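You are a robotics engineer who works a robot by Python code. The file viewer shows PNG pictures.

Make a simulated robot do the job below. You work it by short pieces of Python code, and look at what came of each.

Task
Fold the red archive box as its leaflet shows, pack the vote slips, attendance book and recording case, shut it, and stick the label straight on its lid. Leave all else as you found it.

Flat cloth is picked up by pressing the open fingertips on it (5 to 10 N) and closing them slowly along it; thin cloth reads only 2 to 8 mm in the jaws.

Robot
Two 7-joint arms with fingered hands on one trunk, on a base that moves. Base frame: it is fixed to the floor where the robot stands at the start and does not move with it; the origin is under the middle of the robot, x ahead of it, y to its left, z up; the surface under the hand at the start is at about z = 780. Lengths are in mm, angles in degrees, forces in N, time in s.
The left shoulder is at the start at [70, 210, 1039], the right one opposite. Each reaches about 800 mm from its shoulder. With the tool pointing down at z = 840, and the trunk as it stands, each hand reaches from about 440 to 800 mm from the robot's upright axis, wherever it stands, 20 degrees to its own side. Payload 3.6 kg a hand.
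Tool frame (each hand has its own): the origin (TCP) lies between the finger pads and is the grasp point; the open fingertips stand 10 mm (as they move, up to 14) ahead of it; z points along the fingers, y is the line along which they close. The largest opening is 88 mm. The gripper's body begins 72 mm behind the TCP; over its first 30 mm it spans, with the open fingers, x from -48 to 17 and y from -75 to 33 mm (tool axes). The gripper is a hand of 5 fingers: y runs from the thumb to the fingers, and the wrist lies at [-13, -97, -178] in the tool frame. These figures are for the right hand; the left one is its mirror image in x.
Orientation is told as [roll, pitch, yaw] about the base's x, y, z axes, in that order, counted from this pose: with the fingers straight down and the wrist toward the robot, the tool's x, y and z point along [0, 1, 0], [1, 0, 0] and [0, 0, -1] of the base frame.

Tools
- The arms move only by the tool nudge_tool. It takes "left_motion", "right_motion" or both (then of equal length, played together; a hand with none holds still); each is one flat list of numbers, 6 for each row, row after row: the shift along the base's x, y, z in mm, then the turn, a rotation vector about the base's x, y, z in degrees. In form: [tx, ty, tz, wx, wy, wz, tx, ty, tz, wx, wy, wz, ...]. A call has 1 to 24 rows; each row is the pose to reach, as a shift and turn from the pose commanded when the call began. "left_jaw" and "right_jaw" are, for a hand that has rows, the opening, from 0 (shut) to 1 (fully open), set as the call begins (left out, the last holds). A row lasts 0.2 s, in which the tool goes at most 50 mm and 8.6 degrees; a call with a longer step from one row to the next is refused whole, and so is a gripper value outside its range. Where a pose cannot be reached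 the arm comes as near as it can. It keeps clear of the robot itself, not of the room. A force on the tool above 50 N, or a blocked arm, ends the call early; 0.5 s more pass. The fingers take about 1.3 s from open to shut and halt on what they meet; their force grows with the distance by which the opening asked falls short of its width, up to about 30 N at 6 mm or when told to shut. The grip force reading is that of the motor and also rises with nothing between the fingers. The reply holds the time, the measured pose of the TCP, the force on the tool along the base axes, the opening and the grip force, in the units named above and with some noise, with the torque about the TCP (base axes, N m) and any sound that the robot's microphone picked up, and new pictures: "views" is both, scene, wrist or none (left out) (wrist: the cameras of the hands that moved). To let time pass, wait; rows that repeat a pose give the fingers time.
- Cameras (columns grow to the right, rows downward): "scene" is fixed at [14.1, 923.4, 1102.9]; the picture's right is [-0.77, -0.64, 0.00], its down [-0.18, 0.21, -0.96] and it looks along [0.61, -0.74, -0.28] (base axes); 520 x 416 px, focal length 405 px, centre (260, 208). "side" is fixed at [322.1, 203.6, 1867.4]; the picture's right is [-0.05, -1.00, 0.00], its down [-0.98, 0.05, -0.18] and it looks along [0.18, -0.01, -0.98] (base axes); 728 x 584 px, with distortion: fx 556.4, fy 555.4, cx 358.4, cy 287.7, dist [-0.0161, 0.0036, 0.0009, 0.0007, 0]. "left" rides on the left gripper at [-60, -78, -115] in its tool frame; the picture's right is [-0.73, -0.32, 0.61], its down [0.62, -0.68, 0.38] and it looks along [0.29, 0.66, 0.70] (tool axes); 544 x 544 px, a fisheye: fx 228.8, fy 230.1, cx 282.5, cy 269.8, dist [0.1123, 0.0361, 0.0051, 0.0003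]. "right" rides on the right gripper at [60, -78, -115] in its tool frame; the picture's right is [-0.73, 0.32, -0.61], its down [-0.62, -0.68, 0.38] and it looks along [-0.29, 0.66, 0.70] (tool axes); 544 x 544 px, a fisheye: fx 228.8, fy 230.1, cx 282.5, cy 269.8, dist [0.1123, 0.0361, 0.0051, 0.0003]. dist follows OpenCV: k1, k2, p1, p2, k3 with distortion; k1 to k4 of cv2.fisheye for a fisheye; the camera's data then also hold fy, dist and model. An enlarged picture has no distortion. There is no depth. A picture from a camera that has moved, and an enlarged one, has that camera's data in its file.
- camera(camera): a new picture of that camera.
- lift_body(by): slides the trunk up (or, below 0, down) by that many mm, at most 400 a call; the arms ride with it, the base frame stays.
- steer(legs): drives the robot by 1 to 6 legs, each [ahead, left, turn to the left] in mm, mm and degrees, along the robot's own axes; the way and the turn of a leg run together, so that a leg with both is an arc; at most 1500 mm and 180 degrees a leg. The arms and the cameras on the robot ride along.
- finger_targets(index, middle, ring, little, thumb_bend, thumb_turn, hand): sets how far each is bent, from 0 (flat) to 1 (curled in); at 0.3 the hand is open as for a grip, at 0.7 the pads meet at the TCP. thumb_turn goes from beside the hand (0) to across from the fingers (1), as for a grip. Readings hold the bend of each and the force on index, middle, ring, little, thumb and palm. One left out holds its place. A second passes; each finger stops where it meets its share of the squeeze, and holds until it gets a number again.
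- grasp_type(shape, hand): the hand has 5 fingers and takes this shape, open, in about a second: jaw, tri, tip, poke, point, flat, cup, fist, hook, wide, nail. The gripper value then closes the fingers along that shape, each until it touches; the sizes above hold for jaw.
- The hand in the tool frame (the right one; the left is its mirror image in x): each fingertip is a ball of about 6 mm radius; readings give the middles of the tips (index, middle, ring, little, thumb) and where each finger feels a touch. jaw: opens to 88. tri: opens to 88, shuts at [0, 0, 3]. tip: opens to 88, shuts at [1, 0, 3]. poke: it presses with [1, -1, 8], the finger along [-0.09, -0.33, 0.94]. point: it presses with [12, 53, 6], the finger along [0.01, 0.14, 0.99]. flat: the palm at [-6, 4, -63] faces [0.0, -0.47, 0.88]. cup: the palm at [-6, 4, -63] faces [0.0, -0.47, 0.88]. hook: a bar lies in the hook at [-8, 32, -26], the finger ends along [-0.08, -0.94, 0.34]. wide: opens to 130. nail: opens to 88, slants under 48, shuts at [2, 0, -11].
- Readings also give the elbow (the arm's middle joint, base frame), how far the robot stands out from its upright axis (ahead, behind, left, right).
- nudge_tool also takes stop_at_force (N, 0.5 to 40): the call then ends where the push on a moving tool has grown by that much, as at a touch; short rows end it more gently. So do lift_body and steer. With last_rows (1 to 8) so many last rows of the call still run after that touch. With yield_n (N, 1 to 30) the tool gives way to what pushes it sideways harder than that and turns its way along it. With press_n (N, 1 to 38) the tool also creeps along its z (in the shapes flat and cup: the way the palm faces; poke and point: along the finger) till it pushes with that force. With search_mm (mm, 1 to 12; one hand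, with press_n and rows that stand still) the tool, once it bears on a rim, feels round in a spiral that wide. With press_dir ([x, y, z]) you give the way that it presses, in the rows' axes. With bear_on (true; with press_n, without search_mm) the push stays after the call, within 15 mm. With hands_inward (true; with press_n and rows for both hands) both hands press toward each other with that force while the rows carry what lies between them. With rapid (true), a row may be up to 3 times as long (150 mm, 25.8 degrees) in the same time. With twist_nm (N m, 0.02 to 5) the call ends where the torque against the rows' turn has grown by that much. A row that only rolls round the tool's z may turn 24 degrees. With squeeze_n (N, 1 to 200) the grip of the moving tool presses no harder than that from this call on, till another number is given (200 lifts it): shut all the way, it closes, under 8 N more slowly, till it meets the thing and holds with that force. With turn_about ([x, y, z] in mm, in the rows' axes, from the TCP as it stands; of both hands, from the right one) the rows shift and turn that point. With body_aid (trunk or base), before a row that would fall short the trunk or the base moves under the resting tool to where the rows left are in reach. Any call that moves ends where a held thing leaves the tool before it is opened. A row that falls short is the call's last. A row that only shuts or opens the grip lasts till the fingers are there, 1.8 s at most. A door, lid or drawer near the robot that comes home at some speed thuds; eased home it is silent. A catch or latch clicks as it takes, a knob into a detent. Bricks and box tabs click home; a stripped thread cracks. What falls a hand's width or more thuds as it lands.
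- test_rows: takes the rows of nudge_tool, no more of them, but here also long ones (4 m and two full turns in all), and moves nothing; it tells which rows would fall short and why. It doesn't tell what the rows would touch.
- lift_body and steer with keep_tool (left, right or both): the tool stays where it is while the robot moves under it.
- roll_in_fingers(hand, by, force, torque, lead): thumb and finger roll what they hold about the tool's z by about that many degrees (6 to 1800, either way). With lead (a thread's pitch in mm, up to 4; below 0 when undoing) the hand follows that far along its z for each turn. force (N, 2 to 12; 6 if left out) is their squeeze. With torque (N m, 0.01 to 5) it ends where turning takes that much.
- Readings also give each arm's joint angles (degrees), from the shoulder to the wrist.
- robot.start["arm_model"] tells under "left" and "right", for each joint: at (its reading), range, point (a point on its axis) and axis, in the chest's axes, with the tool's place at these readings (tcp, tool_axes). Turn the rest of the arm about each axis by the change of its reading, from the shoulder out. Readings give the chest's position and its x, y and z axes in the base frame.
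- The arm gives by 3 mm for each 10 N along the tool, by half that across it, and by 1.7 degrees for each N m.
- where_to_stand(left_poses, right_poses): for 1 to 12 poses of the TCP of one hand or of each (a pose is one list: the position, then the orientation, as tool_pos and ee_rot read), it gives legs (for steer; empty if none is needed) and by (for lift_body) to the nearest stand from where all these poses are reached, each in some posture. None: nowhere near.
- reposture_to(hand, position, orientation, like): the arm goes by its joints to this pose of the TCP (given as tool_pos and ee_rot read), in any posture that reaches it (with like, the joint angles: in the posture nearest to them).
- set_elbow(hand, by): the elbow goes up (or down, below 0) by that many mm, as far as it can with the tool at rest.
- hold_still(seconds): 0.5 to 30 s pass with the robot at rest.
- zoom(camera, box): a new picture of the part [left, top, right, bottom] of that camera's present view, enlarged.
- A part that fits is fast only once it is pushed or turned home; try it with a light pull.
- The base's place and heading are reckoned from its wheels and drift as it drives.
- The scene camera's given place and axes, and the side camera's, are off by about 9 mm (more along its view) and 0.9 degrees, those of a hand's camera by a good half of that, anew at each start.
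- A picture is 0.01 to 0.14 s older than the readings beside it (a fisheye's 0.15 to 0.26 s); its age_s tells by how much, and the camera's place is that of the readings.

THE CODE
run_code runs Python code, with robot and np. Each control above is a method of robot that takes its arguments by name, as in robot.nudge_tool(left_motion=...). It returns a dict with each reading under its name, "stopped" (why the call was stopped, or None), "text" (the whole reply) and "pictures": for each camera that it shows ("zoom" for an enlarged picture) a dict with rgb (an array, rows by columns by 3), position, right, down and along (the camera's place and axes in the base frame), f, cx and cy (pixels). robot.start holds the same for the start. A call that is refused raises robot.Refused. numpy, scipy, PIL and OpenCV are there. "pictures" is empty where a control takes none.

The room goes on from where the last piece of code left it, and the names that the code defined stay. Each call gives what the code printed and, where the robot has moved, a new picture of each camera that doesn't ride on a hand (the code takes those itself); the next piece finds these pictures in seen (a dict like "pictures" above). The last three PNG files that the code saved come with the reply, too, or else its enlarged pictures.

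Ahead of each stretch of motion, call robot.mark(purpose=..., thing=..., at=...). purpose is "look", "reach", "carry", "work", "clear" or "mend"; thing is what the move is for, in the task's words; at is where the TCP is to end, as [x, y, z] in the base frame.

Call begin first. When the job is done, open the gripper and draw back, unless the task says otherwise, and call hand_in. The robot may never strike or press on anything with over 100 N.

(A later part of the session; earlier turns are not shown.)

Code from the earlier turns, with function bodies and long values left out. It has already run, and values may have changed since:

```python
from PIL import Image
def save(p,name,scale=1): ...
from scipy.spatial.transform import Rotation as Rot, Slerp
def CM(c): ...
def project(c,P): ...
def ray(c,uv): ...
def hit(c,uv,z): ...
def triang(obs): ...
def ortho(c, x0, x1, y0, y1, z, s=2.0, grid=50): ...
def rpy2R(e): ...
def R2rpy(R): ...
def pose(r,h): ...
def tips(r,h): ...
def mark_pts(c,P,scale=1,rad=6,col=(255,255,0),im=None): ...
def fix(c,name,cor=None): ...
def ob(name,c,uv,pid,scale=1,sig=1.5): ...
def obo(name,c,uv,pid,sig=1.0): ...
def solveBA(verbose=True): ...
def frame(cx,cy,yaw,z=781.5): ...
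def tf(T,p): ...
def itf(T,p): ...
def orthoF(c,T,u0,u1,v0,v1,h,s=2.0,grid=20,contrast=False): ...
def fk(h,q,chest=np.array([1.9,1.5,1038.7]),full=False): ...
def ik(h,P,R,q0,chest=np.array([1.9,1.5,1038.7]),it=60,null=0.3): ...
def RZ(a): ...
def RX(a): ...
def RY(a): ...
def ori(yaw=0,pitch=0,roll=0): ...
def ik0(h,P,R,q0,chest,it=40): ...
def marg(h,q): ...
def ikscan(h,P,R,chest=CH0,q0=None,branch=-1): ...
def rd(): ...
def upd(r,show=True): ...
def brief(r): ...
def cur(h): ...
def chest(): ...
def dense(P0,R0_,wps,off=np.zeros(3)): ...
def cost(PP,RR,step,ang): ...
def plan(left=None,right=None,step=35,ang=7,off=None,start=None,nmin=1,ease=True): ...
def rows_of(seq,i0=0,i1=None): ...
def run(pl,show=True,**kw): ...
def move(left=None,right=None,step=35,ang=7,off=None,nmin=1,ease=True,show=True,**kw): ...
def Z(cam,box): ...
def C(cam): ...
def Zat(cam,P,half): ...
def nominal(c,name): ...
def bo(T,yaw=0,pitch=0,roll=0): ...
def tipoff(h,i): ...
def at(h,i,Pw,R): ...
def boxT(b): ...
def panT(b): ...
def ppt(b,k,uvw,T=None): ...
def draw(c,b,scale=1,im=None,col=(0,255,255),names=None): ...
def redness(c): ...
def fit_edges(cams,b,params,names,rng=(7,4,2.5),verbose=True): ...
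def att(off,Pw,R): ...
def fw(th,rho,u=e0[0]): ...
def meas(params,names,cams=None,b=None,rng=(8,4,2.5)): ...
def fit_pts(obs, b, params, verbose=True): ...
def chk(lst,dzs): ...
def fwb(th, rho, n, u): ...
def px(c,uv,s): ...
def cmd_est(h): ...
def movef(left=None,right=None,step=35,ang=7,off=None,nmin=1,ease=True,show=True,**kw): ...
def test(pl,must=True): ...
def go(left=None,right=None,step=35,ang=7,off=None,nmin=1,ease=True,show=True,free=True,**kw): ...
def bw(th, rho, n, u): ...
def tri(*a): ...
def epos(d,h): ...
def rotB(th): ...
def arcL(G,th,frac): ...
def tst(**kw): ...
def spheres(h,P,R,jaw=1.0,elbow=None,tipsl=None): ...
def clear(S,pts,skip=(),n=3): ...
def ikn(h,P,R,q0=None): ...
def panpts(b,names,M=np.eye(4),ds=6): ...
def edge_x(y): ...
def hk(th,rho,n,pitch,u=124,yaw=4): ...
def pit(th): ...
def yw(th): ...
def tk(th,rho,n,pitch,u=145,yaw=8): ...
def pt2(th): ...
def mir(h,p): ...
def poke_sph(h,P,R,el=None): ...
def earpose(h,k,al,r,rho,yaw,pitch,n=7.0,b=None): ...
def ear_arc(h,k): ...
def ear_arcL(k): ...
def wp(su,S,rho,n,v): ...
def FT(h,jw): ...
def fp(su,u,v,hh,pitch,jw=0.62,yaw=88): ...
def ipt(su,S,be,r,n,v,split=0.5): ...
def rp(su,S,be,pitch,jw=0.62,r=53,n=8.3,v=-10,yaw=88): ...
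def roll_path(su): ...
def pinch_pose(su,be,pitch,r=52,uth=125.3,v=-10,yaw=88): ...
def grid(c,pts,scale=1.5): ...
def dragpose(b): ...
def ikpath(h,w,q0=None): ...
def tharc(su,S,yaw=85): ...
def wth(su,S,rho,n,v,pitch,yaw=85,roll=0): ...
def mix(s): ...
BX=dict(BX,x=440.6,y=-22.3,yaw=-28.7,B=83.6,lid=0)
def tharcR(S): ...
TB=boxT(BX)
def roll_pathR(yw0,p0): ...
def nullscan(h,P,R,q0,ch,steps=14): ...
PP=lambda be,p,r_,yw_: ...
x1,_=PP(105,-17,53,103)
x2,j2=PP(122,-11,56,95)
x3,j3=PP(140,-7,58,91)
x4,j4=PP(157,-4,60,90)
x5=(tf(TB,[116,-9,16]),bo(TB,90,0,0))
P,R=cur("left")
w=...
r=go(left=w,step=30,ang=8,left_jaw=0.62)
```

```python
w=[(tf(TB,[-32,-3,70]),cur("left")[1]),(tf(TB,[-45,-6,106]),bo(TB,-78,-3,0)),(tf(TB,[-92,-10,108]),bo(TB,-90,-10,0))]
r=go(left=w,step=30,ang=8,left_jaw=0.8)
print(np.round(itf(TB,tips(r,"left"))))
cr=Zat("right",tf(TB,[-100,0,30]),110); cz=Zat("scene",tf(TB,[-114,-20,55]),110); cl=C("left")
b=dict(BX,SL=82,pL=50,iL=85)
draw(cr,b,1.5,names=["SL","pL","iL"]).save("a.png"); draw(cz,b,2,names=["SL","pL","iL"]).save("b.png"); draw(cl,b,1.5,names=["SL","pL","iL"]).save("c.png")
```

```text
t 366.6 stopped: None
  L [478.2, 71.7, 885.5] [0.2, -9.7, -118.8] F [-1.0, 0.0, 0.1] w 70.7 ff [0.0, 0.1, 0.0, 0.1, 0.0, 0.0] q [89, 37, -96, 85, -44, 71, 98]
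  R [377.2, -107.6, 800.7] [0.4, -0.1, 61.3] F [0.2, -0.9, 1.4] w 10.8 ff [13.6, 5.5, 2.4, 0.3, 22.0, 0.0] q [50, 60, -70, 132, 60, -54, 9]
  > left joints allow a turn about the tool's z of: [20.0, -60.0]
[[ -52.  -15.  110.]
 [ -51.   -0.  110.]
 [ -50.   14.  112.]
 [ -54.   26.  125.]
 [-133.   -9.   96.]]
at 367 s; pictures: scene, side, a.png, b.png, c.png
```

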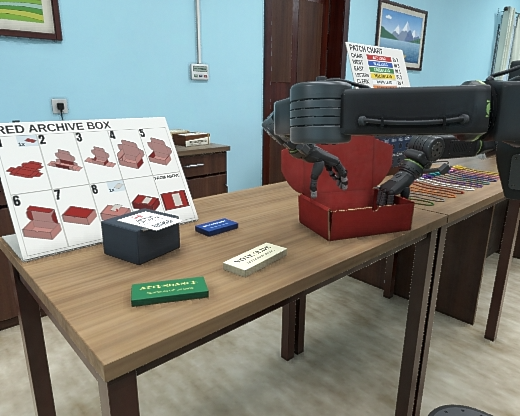

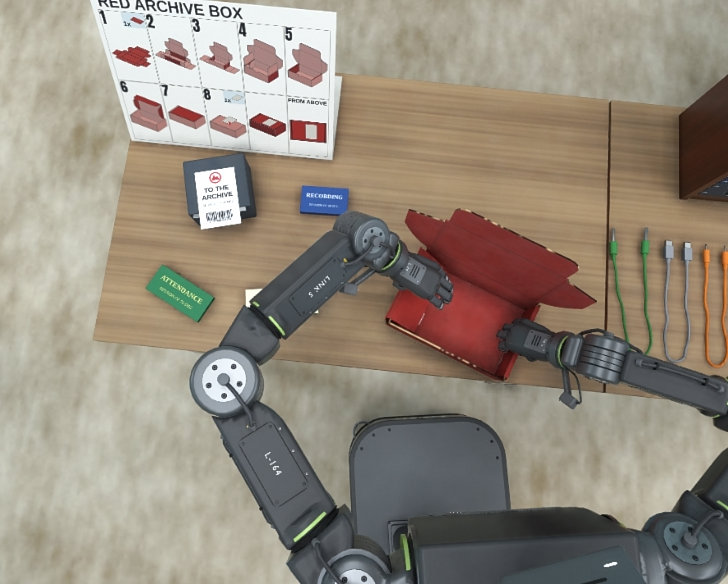

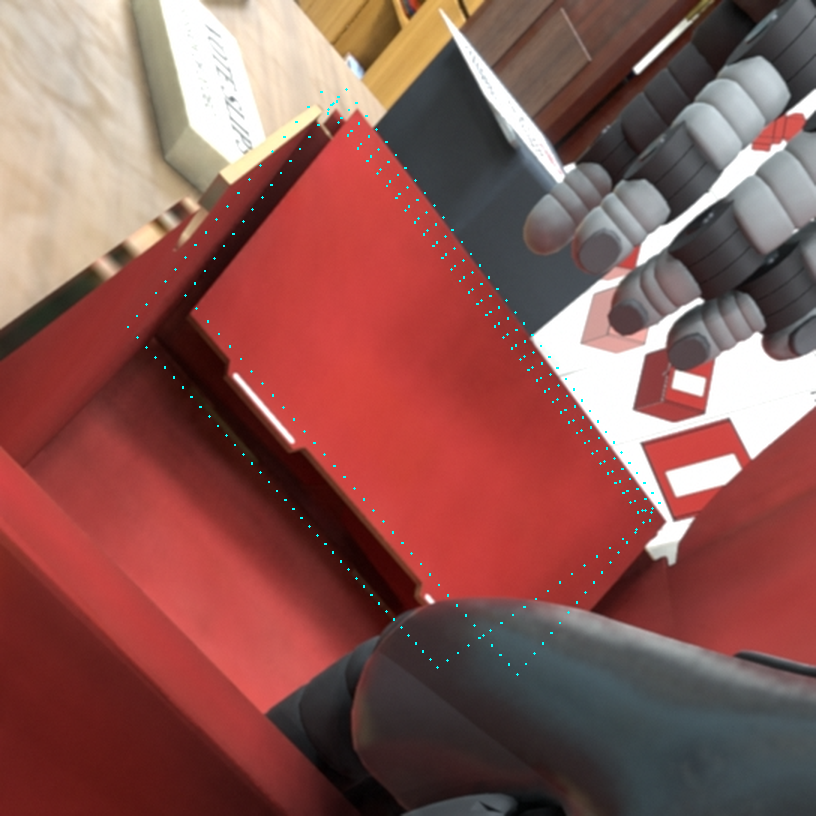

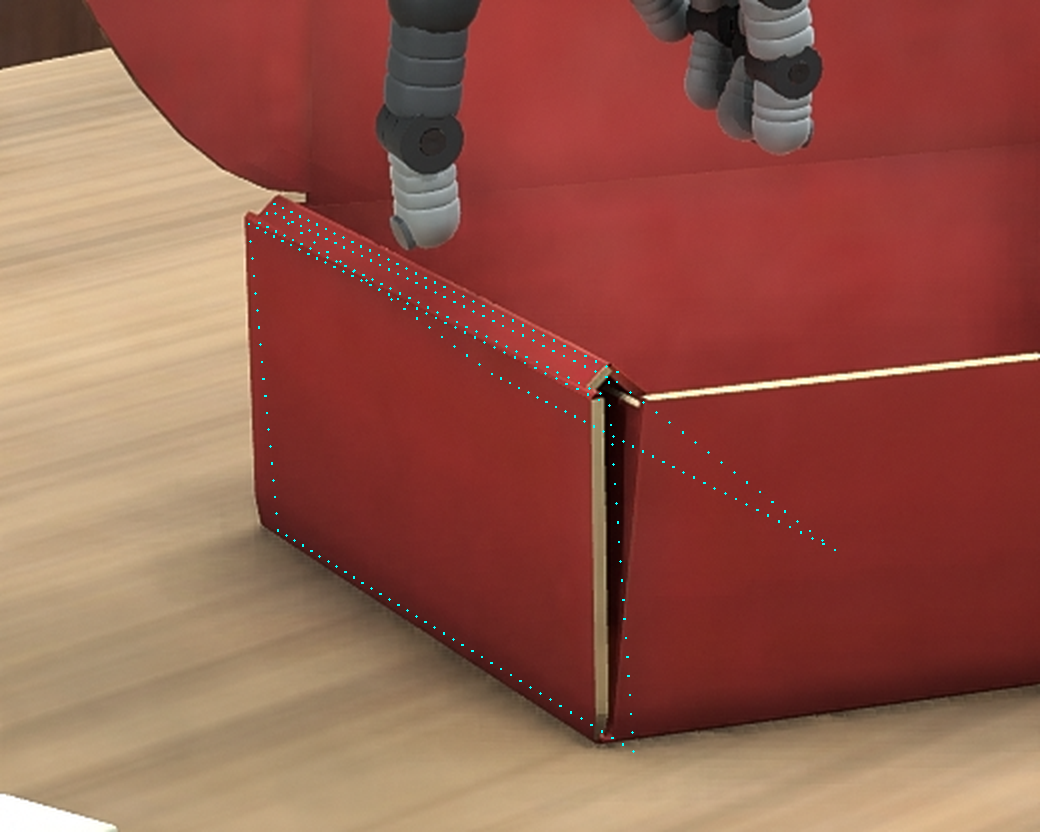

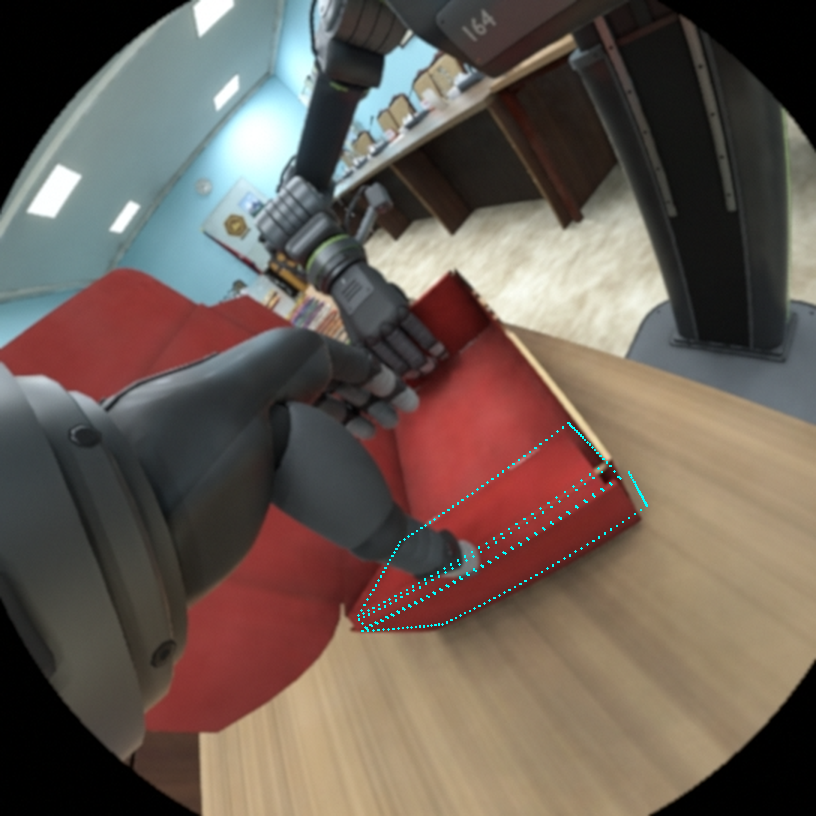

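```python
cs=Zat("side",tf(TB,[0,20,20]),230); cz=Zat("scene",tf(TB,[0,0,60]),200); cl=C("left")
b=fit_edges([cs,cl,cz],dict(BX,SL=84,pL=50,iL=80),["x","y","yaw","B","F","SL"],["dR","dL","tuck","SR","SL","F"],rng=(7,5,3))
BX.update({k:b[k] for k in ("x","y","yaw","B","F")}); TB=boxT(BX)
PPL=lambda be,p,r_,uth=126.2: pinch_pose(-1,be,p,r=r_,uth=uth,yaw=90,v=-9)
x1=(tf(TB,[-100,-10,66]),bo(TB,-90,-10,0))
r=go(left=[x1],step=24,ang=6,left_jaw=0.62,free=False,show=False)
x3,j3=PPL(140,-7,57,127)
r=go(left=[x3],step=12,ang=6,left_jaw=round(j3,2),free=False,ease=False,show=False)
x4,j4=PPL(157,-4,58)
r=go(left=[x4],step=9,ang=6,left_jaw=round(j4,2),free=False,ease=False)
print(j3,j4,r["left_touch"],np.round(itf(TB,tips(r,"left"))),np.round(itf(TB,cur("left")[0])))
save(Zat("right",tf(TB,[-100,0,30]),90),"a.png",1.5); save(Zat("scene",tf(TB,[-114,-50,55]),60),"c.png",2); draw(cs,b,1.5).save("b.png")
```

```text
fit n=666 med=0.69 {'x': 445.5, 'y': -11.9, 'yaw': -30.2, 'B': 85.1, 'F': 86.8, 'SL': 82.7}
t 371.9 stopped: None
  L [490.2, 86.4, 807.3] [0.1, -3.7, -120.1] F [5.3, 10.7, 0.4] w 21.6 ff [1.3, 0.1, 0.1, 0.1, 13.1, 0.1] q [83, 34, -100, 80, -51, 68, 92]
  R [376.2, -111.1, 799.4] [0.4, 0.1, 61.3] F [-4.8, -9.0, 4.5] w 7.3 ff [12.2, 8.4, 0.5, 0.0, 29.3, 0.0] q [50, 60, -70, 133, 60, -54, 9]
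  > left joints allow a turn about the tool's z of: [40.0, -60.0]
0.5068003286751742 0.35227934993799687 [[-5.0, 3.2, -0.3], None, None, None, [-1.4, -7.8, 1.3]] [[ -99.  -16.   28.]
 [ -94.   -2.   27.]
 [ -89.   12.   29.]
 [ -91.   25.   38.]
 [-120.  -12.   27.]] [-107.  -11.   27.]
at 372 s; pictures: scene, side, a.png, c.png, b.png
```

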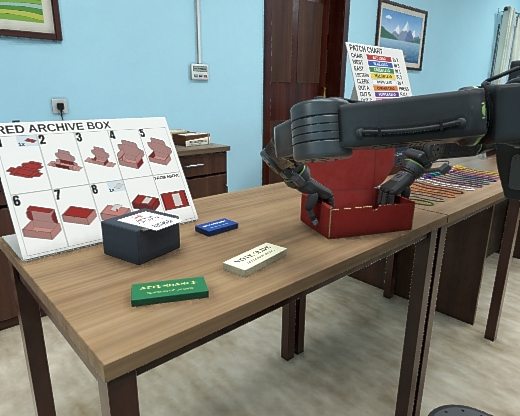

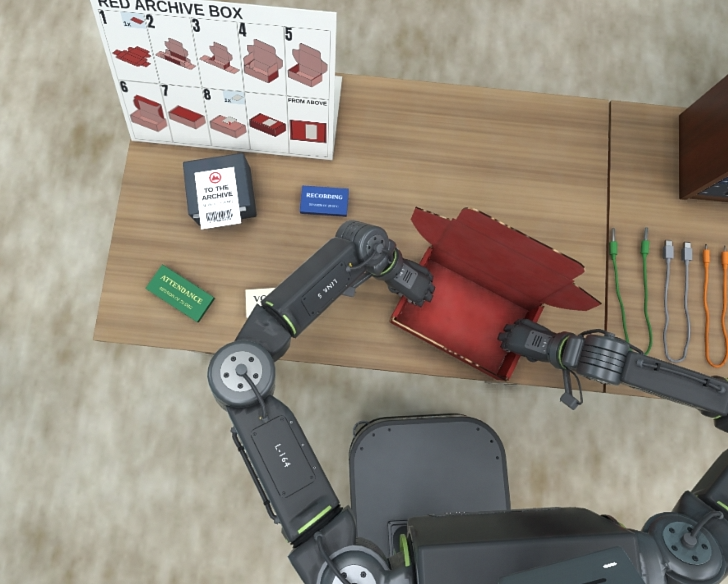

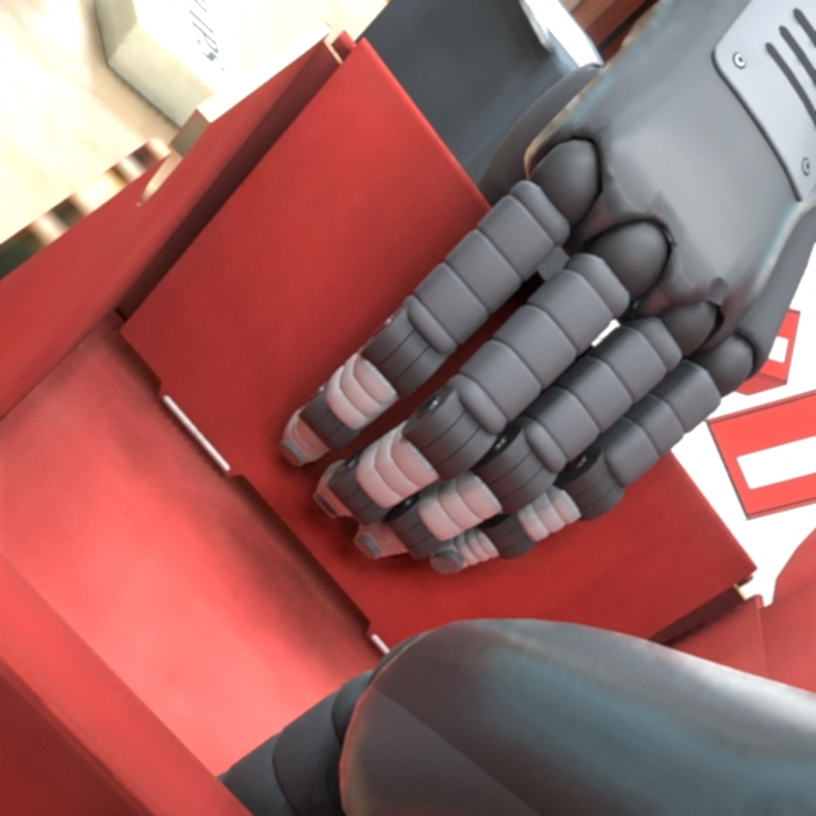

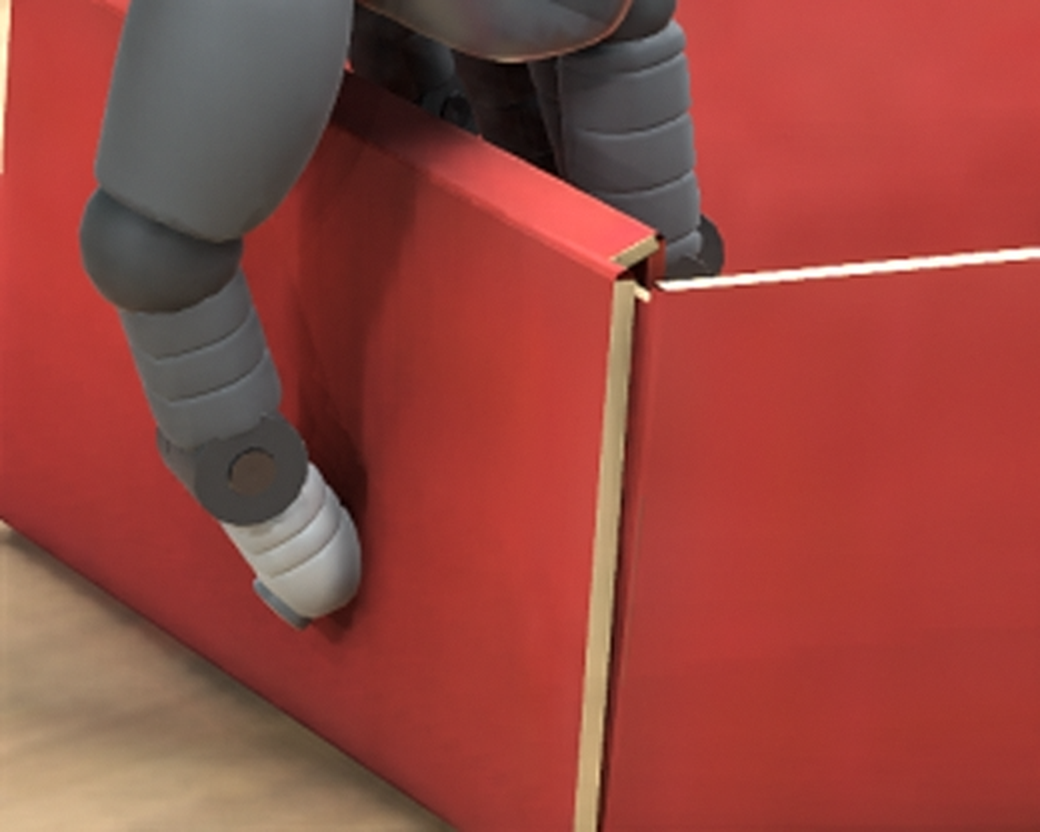

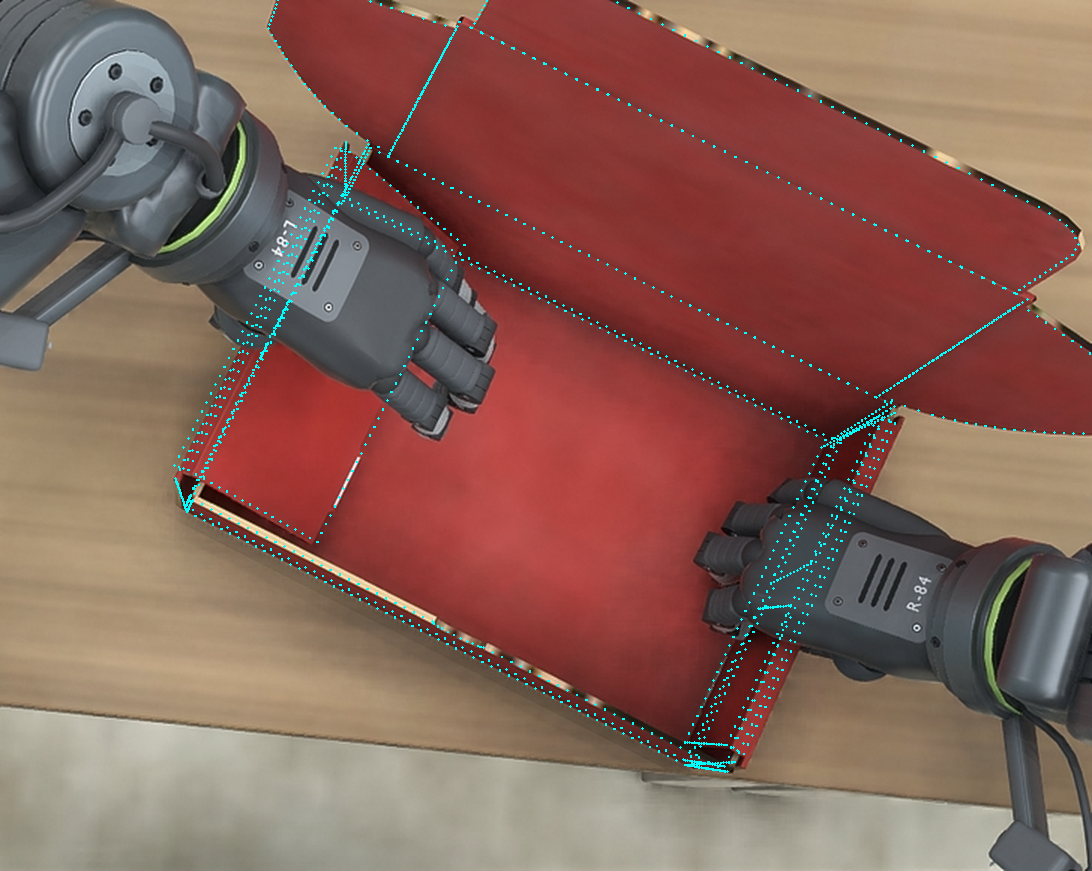

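```python
x5=(tf(TB,[-115.5,-9,13.5]),bo(TB,-90,2,0))
r=go(left=[x5],step=6,ang=6,left_jaw=0,squeeze_n=40,ease=False)
r=upd(robot.nudge_tool(left_motion=[0,0,0,0,0,0]*2))
print(r["left_finger_force"],r["left_touch"],np.round(itf(TB,tips(r,"left")),1),np.round(itf(TB,cur("left")[0]),1))
save(Zat("right",tf(TB,[-108,-20,15]),60),"a.png",1.5); save(Zat("scene",tf(TB,[-114,-50,55]),60),"c.png",2)
```

```text
t 373.1 stopped: None
  L [493.6, 88.8, 803.4] [0.0, 1.6, -120.3] F [-2.2, 4.0, 22.1] w 14.6 ff [16.0, 7.1, 1.3, 0.2, 26.4, 0.1] q [85, 33, -102, 80, -55, 67, 95]
  R [376.3, -111.5, 799.5] [0.2, 0.0, 61.3] F [1.0, -5.1, 4.2] w 6.6 ff [14.8, 8.2, 0.7, 0.1, 27.3, 0.0] q [50, 60, -70, 132, 60, -54, 9]
  > left joints allow a turn about the tool's z of: [40.0, -50.0]
t 374.2 stopped: None
  L [493.6, 88.8, 803.4] [0.0, 1.6, -120.3] F [-2.4, 3.1, 21.3] w 14.5 ff [16.0, 7.1, 1.6, 0.2, 26.3, 0.0] q [85, 33, -102, 80, -55, 67, 95]
  R [375.7, -111.5, 799.4] [0.3, 0.1, 61.5] F [-1.2, -6.1, 4.2] w 7.2 ff [10.6, 9.3, 0.9, 0.3, 26.8, 0.0] q [50, 60, -70, 132, 60, -54, 9]
  > left joints allow a turn about the tool's z of: [40.0, -50.0]
30.4 [[-5.3, 5.6, 0.8], [9.0, 7.3, 1.3], [23.6, 7.2, -1.2], None, [-2.1, -2.7, -1.0]] [[-102.2  -14.6   21.9]
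 [-100.9    0.6   21.8]
 [-100.    14.2   23.8]
 [ -99.7   26.9   33.2]
 [-116.6  -11.2   24.7]] [-111.2   -9.1   23.4]
at 374 s; pictures: scene, side, a.png, c.png
```

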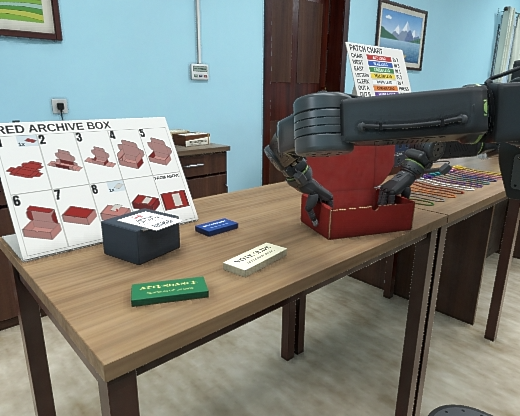

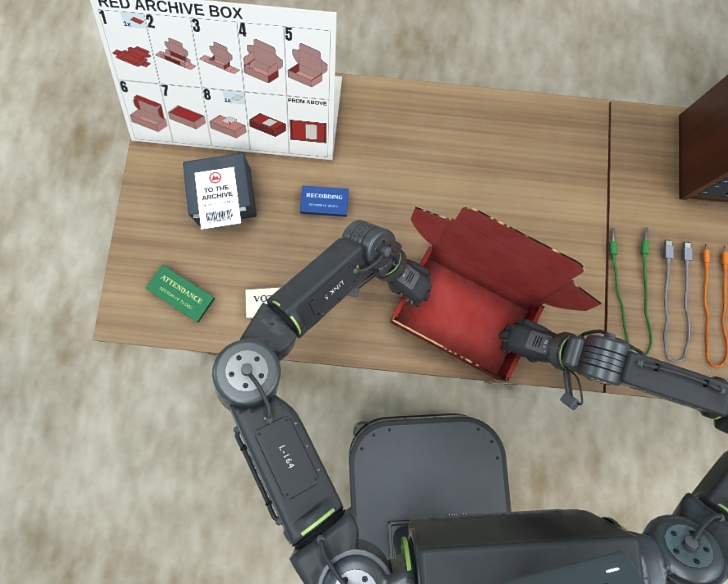

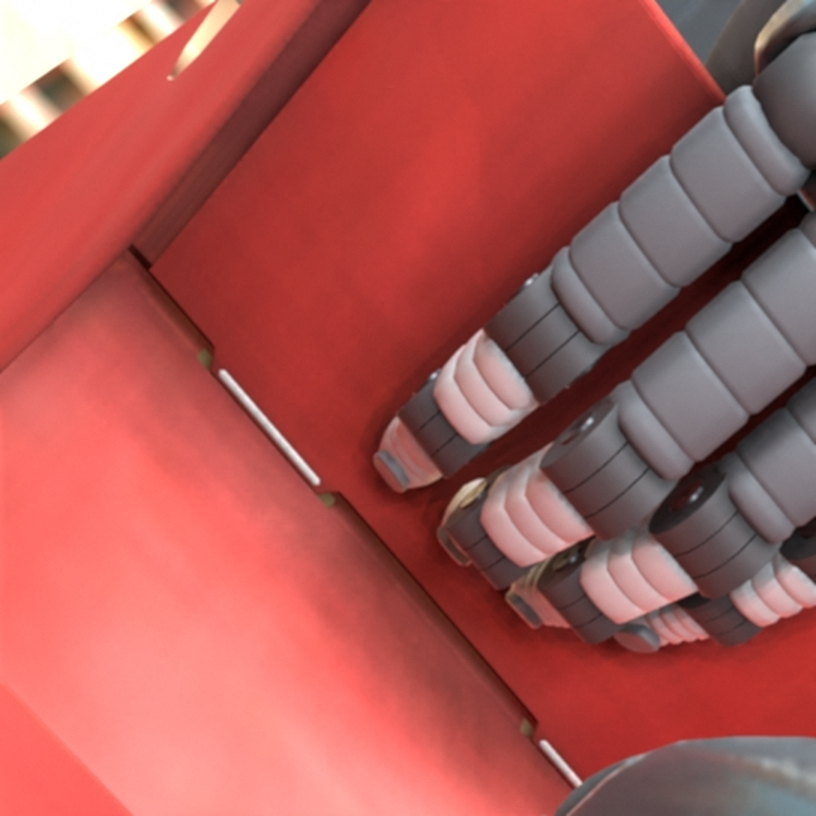

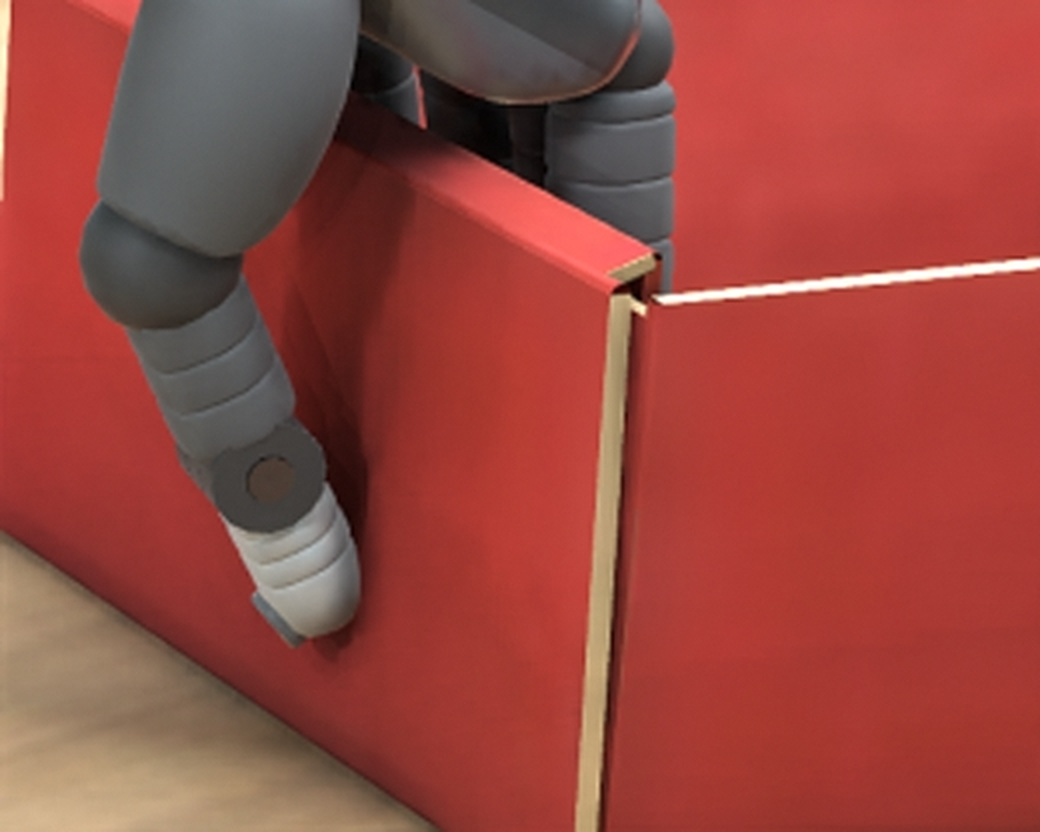

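```python
du=TB[:3,:3]@np.array([-1,0,0.]); ax=cur("left")[1][:,0]
sgn=np.sign((Rot.from_rotvec(ax*0.1).as_matrix()@cur("left")[1])[:,1][2]-cur("left")[1][:,1][2])*-1
rows=[]
for s in (0.25,0.5,0.75,1,1,1): rows+=[*(du*4*s+[0,0,1.0*s]),*(ax*sgn*6*s)]
r=upd(robot.nudge_tool(left_motion=rows))
print(r["left_finger_force"],r["left_touch"],np.round(itf(TB,tips(r,"left")),1),np.round(itf(TB,cur("left")[0]),1))
save(Zat("right",tf(TB,[-108,-20,15]),60),"a.png",1.5); save(Zat("scene",tf(TB,[-114,-50,55]),60),"c.png",2)
```

```text
t 375.6 stopped: None
  L [495.7, 89.8, 802.1] [0.0, 7.2, -120.1] F [-3.6, -4.9, 17.3] w 14.2 ff [17.7, 8.8, 1.9, 0.0, 22.8, 0.0] q [88, 32, -105, 83, -59, 65, 100]
  R [375.4, -109.0, 798.6] [0.5, 0.1, 61.6] F [-1.7, -1.3, 4.6] w 7.3 ff [11.8, 9.7, 1.0, 0.9, 25.6, 0.1] q [50, 60, -70, 132, 60, -54, 9]
  > left joints allow a turn about the tool's z of: [50.0, -50.0]
30.1 [[-5.6, 7.6, 2.4], [9.1, 6.2, 2.7], [23.0, 7.4, -0.1], None, [-2.3, -3.6, -0.6]] [[-104.3  -13.2   19.8]
 [-103.     2.    19.5]
 [-102.    15.6   21.4]
 [-100.8   28.3   30.7]
 [-119.4   -9.4   23.9]] [-113.2   -7.8   22.1]
at 376 s; pictures: scene, side, a.png, c.png
```

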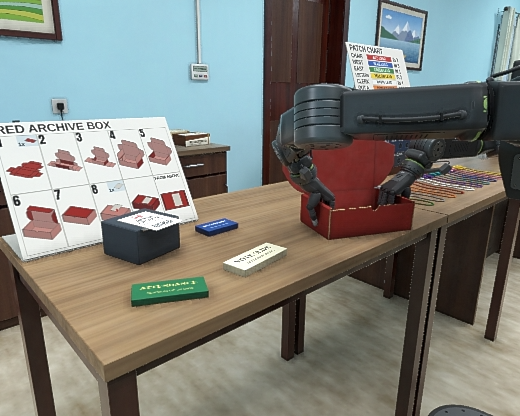

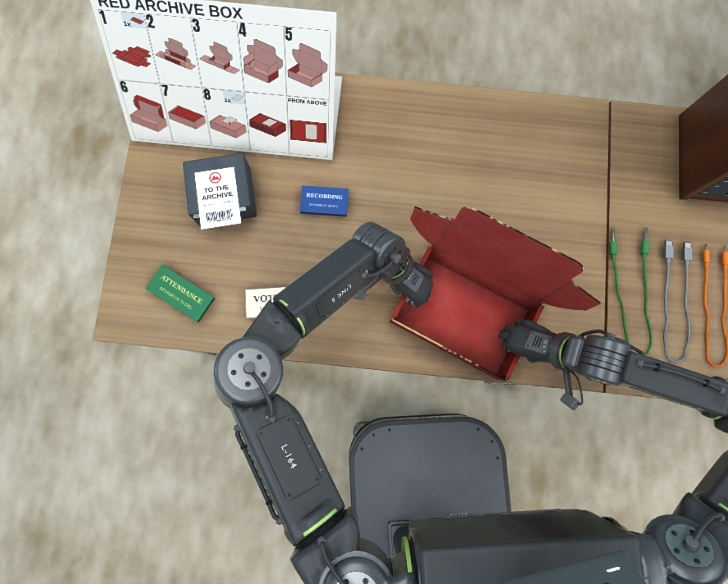

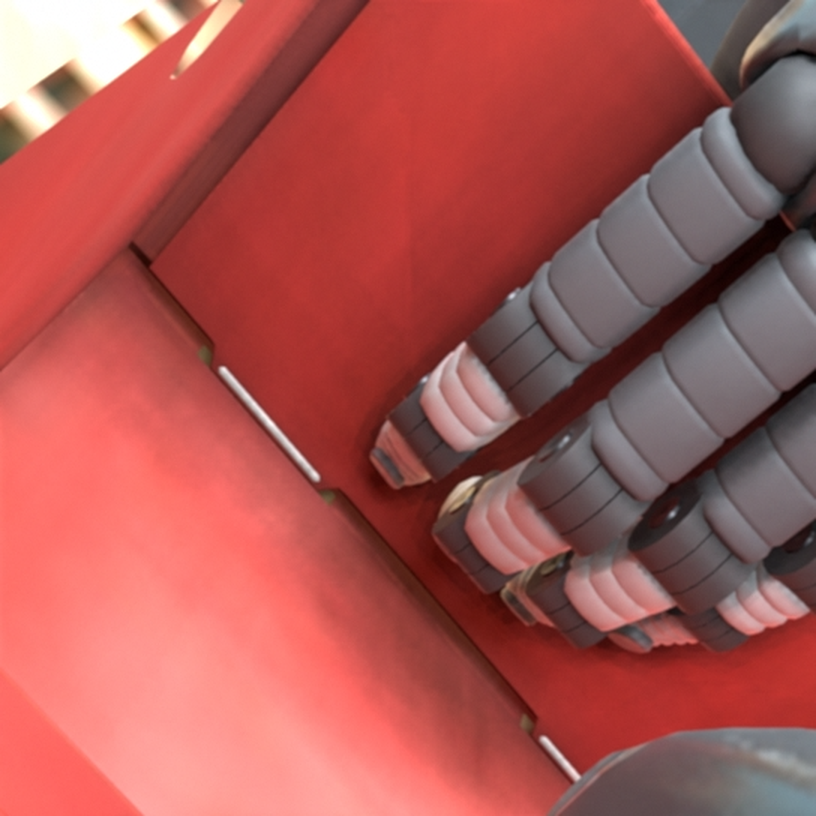

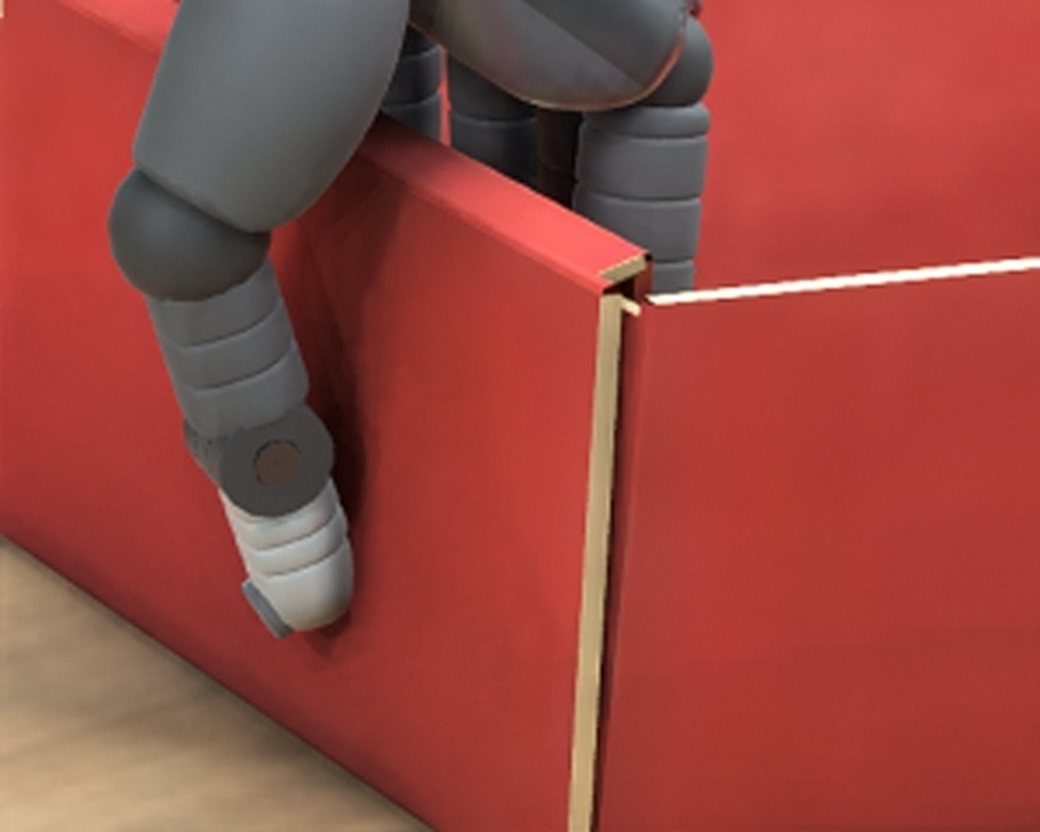

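```python
cs=Zat("side",tf(TB,[0,20,20]),230); cz=Zat("scene",tf(TB,[0,0,60]),200); cl=C("left")
b=fit_edges([cs,cl,cz],dict(BX,SL=90,pL=75,iL=105),["x","y","yaw","B","F"],["dR","dL","tuck","SR","SL","F"],rng=(7,5,3))
BX.update({k:b[k] for k in ("x","y","yaw","B","F")}); TB=boxT(BX)
save(Zat("right",tf(TB,[-111,-42,4]),22),"a.png",1.5); save(Zat("left",tf(TB,[111,-42,4]),22),"b.png",1.5)
a=Zat("scene",tf(TB,[-114,-74,72]),16); c=Zat("scene",tf(TB,[114,-74,72]),16)
Image.fromarray(np.hstack([a["rgb"],c["rgb"]])).save("c.png")
```

```text
fit n=634 med=0.84 {'x': 447.9, 'y': -17.9, 'yaw': -31.6, 'B': 85.3, 'F': 86.4}
at 376 s; pictures: a.png, b.png, c.png
```

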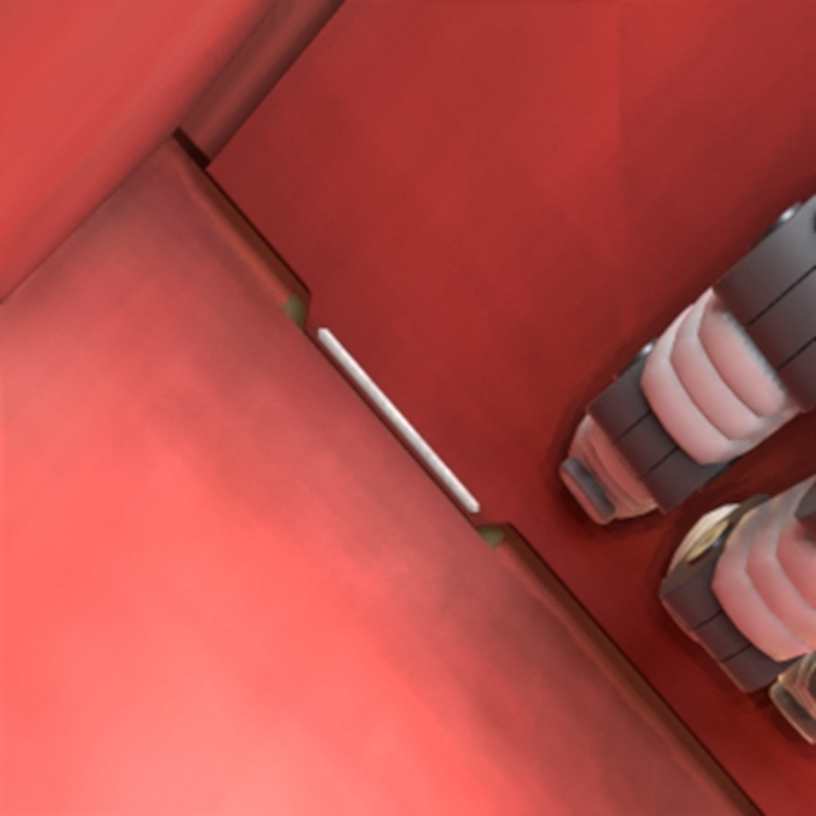

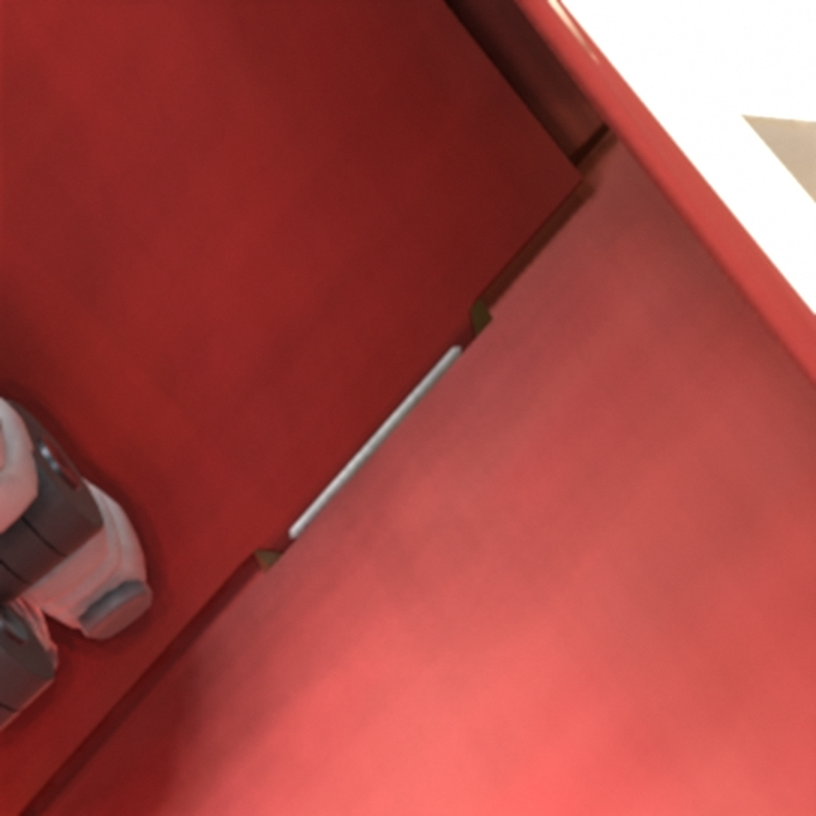

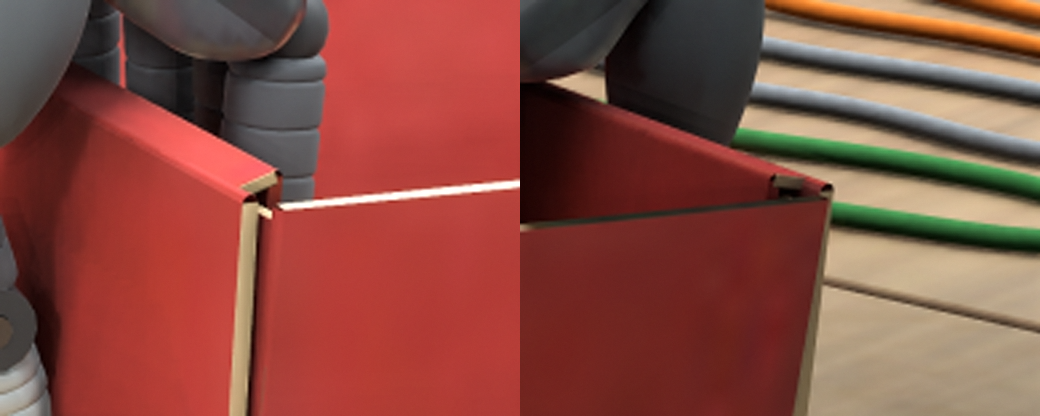

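```python
P,R=cur("left")
Rt=Rot.from_rotvec(TB[:3,0]*np.radians(18)).as_matrix()@bo(TB,-88.5,2,0)
rv=Rot.from_matrix(Rt@R.T).as_rotvec(degrees=True); print(rv)
rows=[]
for s in np.linspace(1/7,1,7): rows+=[0,0,0,*(rv*s)]
rows+=[0,0,0,*rv]*3
t=robot.test_rows(left_motion=rows)["text"].split("\n")[0]; print(t)
assert t.startswith("every")
r=upd(robot.nudge_tool(left_motion=rows,press_n=24,press_dir=[0,0,-1]))
print(r["left_mean force"],r["left_touch"],np.round(itf(TB,tips(r,"left")),1),np.round(itf(TB,cur("left")[0]),1))
save(Zat("right",tf(TB,[-111,-20,35]),70),"a.png",1.5); save(Zat("scene",tf(TB,[-114,-40,60]),60),"c.png",2)
```

```text
[-13.9 -12.7  -0.8]
every row is in reach
t 377.8 stopped: None
  L [495.2, 93.0, 800.3] [17.9, 1.9, -119.7] F [-1.6, -2.2, 21.4] w 14.5 ff [17.7, 6.5, 2.3, 2.1, 25.5, 0.1] q [82, 43, -101, 94, -62, 50, 90]
  R [375.9, -109.8, 799.9] [0.5, 0.0, 61.6] F [-1.7, -0.4, 2.8] w 7.2 ff [11.5, 9.7, 0.9, 1.3, 25.0, 0.0] q [50, 60, -70, 132, 60, -54, 9]
  > left joints allow a turn about the tool's z of: [230.0, -40.0]
[-2.45, -2.1, 21.42] [[-6.3, 7.5, 1.6], [9.1, 6.6, 0.8], [23.4, 8.5, -0.4], [36.7, 7.5, -10.1], [0.7, -1.8, -1.1]] [[-109.5  -23.7   16.7]
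 [-108.2   -8.1   22.3]
 [-107.5    3.8   26.7]
 [-108.8   14.8   41. ]
 [-124.5  -18.8   21.1]] [-119.2  -17.9   20.3]
at 378 s; pictures: scene, side, a.png, c.png
```

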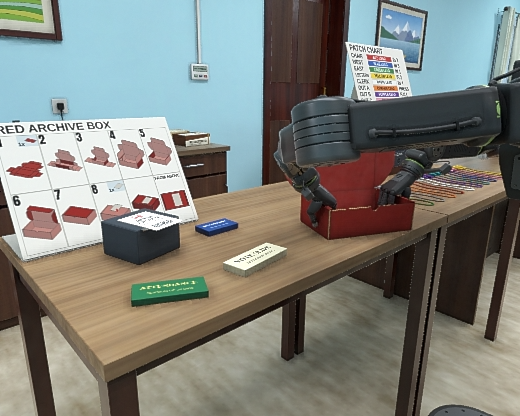

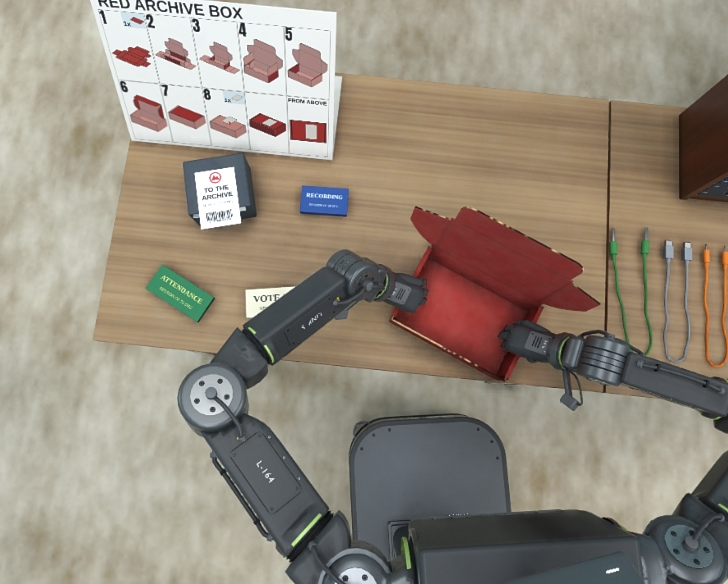

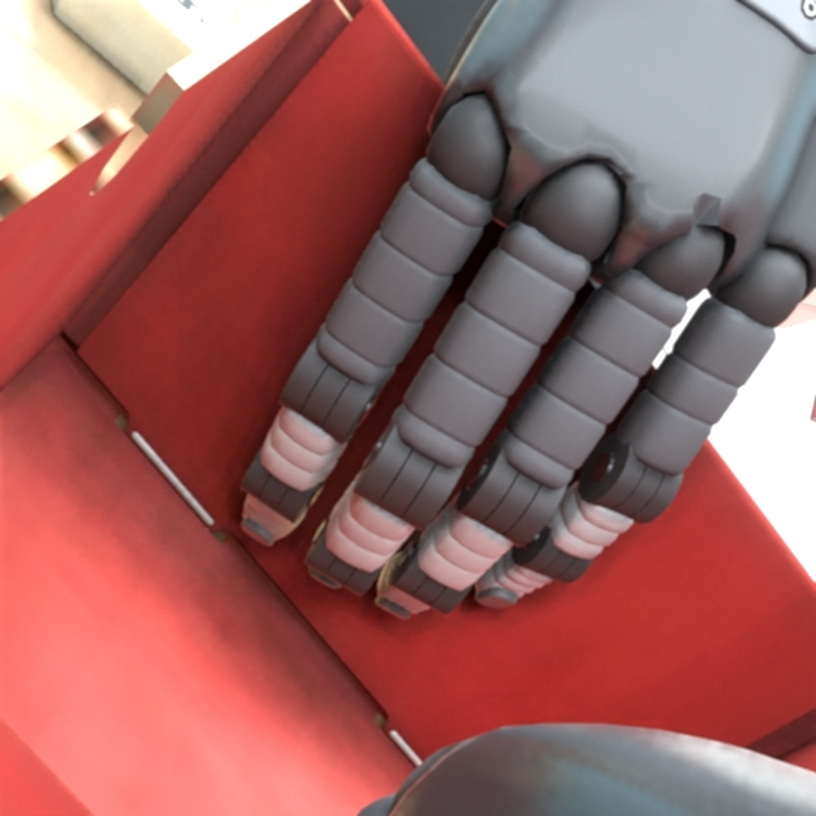

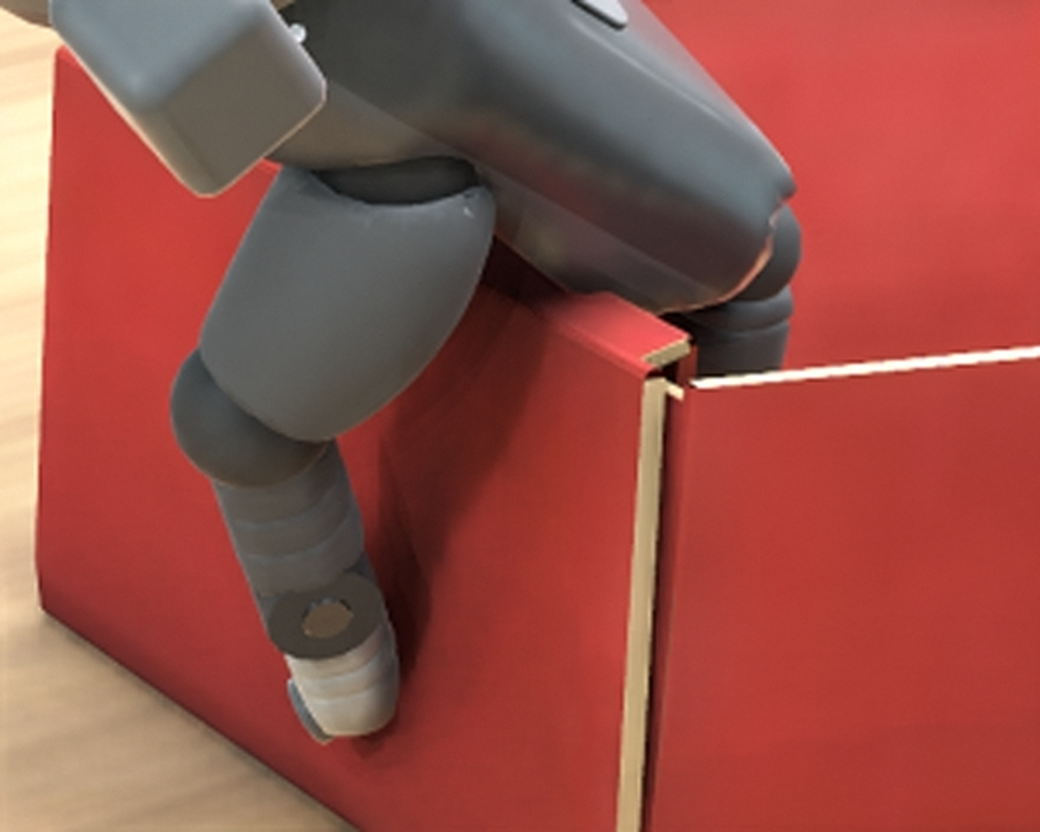

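```python
P,R=cur("left")
Rt=Rot.from_rotvec(TB[:3,0]*np.radians(29)).as_matrix()@bo(TB,-88.5,1,0)
rv=Rot.from_matrix(Rt@R.T).as_rotvec(degrees=True); print(rv)
rows=[]
for s in np.linspace(1/5,1,5): rows+=[0,0,0,*(rv*s)]
rows+=[0,0,0,*rv]*3
t=robot.test_rows(left_motion=rows)["text"].split("\n")[0]; print(t)
assert t.startswith("every")
r=upd(robot.nudge_tool(left_motion=rows,press_n=26,press_dir=[0,0,-1]))
print(r["left_mean force"],r["left_touch"],np.round(itf(TB,tips(r,"left")),1),np.round(itf(TB,cur("left")[0]),1))
save(Zat("right",tf(TB,[-111,-42,4]),22),"a.png",1.5); save(Zat("scene",tf(TB,[-114,-40,60]),60),"c.png",2)
```

```text
[-7.  -8.8 -0.3]
every row is in reach
t 379.6 stopped: None
  L [493.5, 91.8, 798.2] [27.8, 0.7, -119.4] F [-1.5, -5.0, 26.1] w 14.7 ff [16.1, 5.2, 2.2, 2.2, 25.3, 12.6] q [79, 48, -99, 100, -65, 41, 84]
  R [376.4, -110.0, 799.9] [0.5, 0.0, 61.6] F [-0.8, -0.1, 2.7] w 6.8 ff [11.9, 9.4, 0.9, 1.9, 24.7, 0.1] q [50, 60, -70, 132, 60, -54, 9]
  > left joints allow a turn about the tool's z of: [210.0, -30.0]
[-1.37, -5.22, 26.7] [[-5.7, 6.6, 0.7], [8.8, 7.1, 1.5], [23.1, 8.1, -0.4], [37.3, 7.9, -9.0], [0.9, -1.8, -1.5]] [[-107.6  -23.8   13.8]
 [-106.9   -9.5   20.4]
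 [-105.8    1.6   28.4]
 [-107.3    9.9   44.3]
 [-123.5  -18.4   20.6]] [-117.3  -18.7   18.2]
at 380 s; pictures: scene, side, a.png, c.png
```

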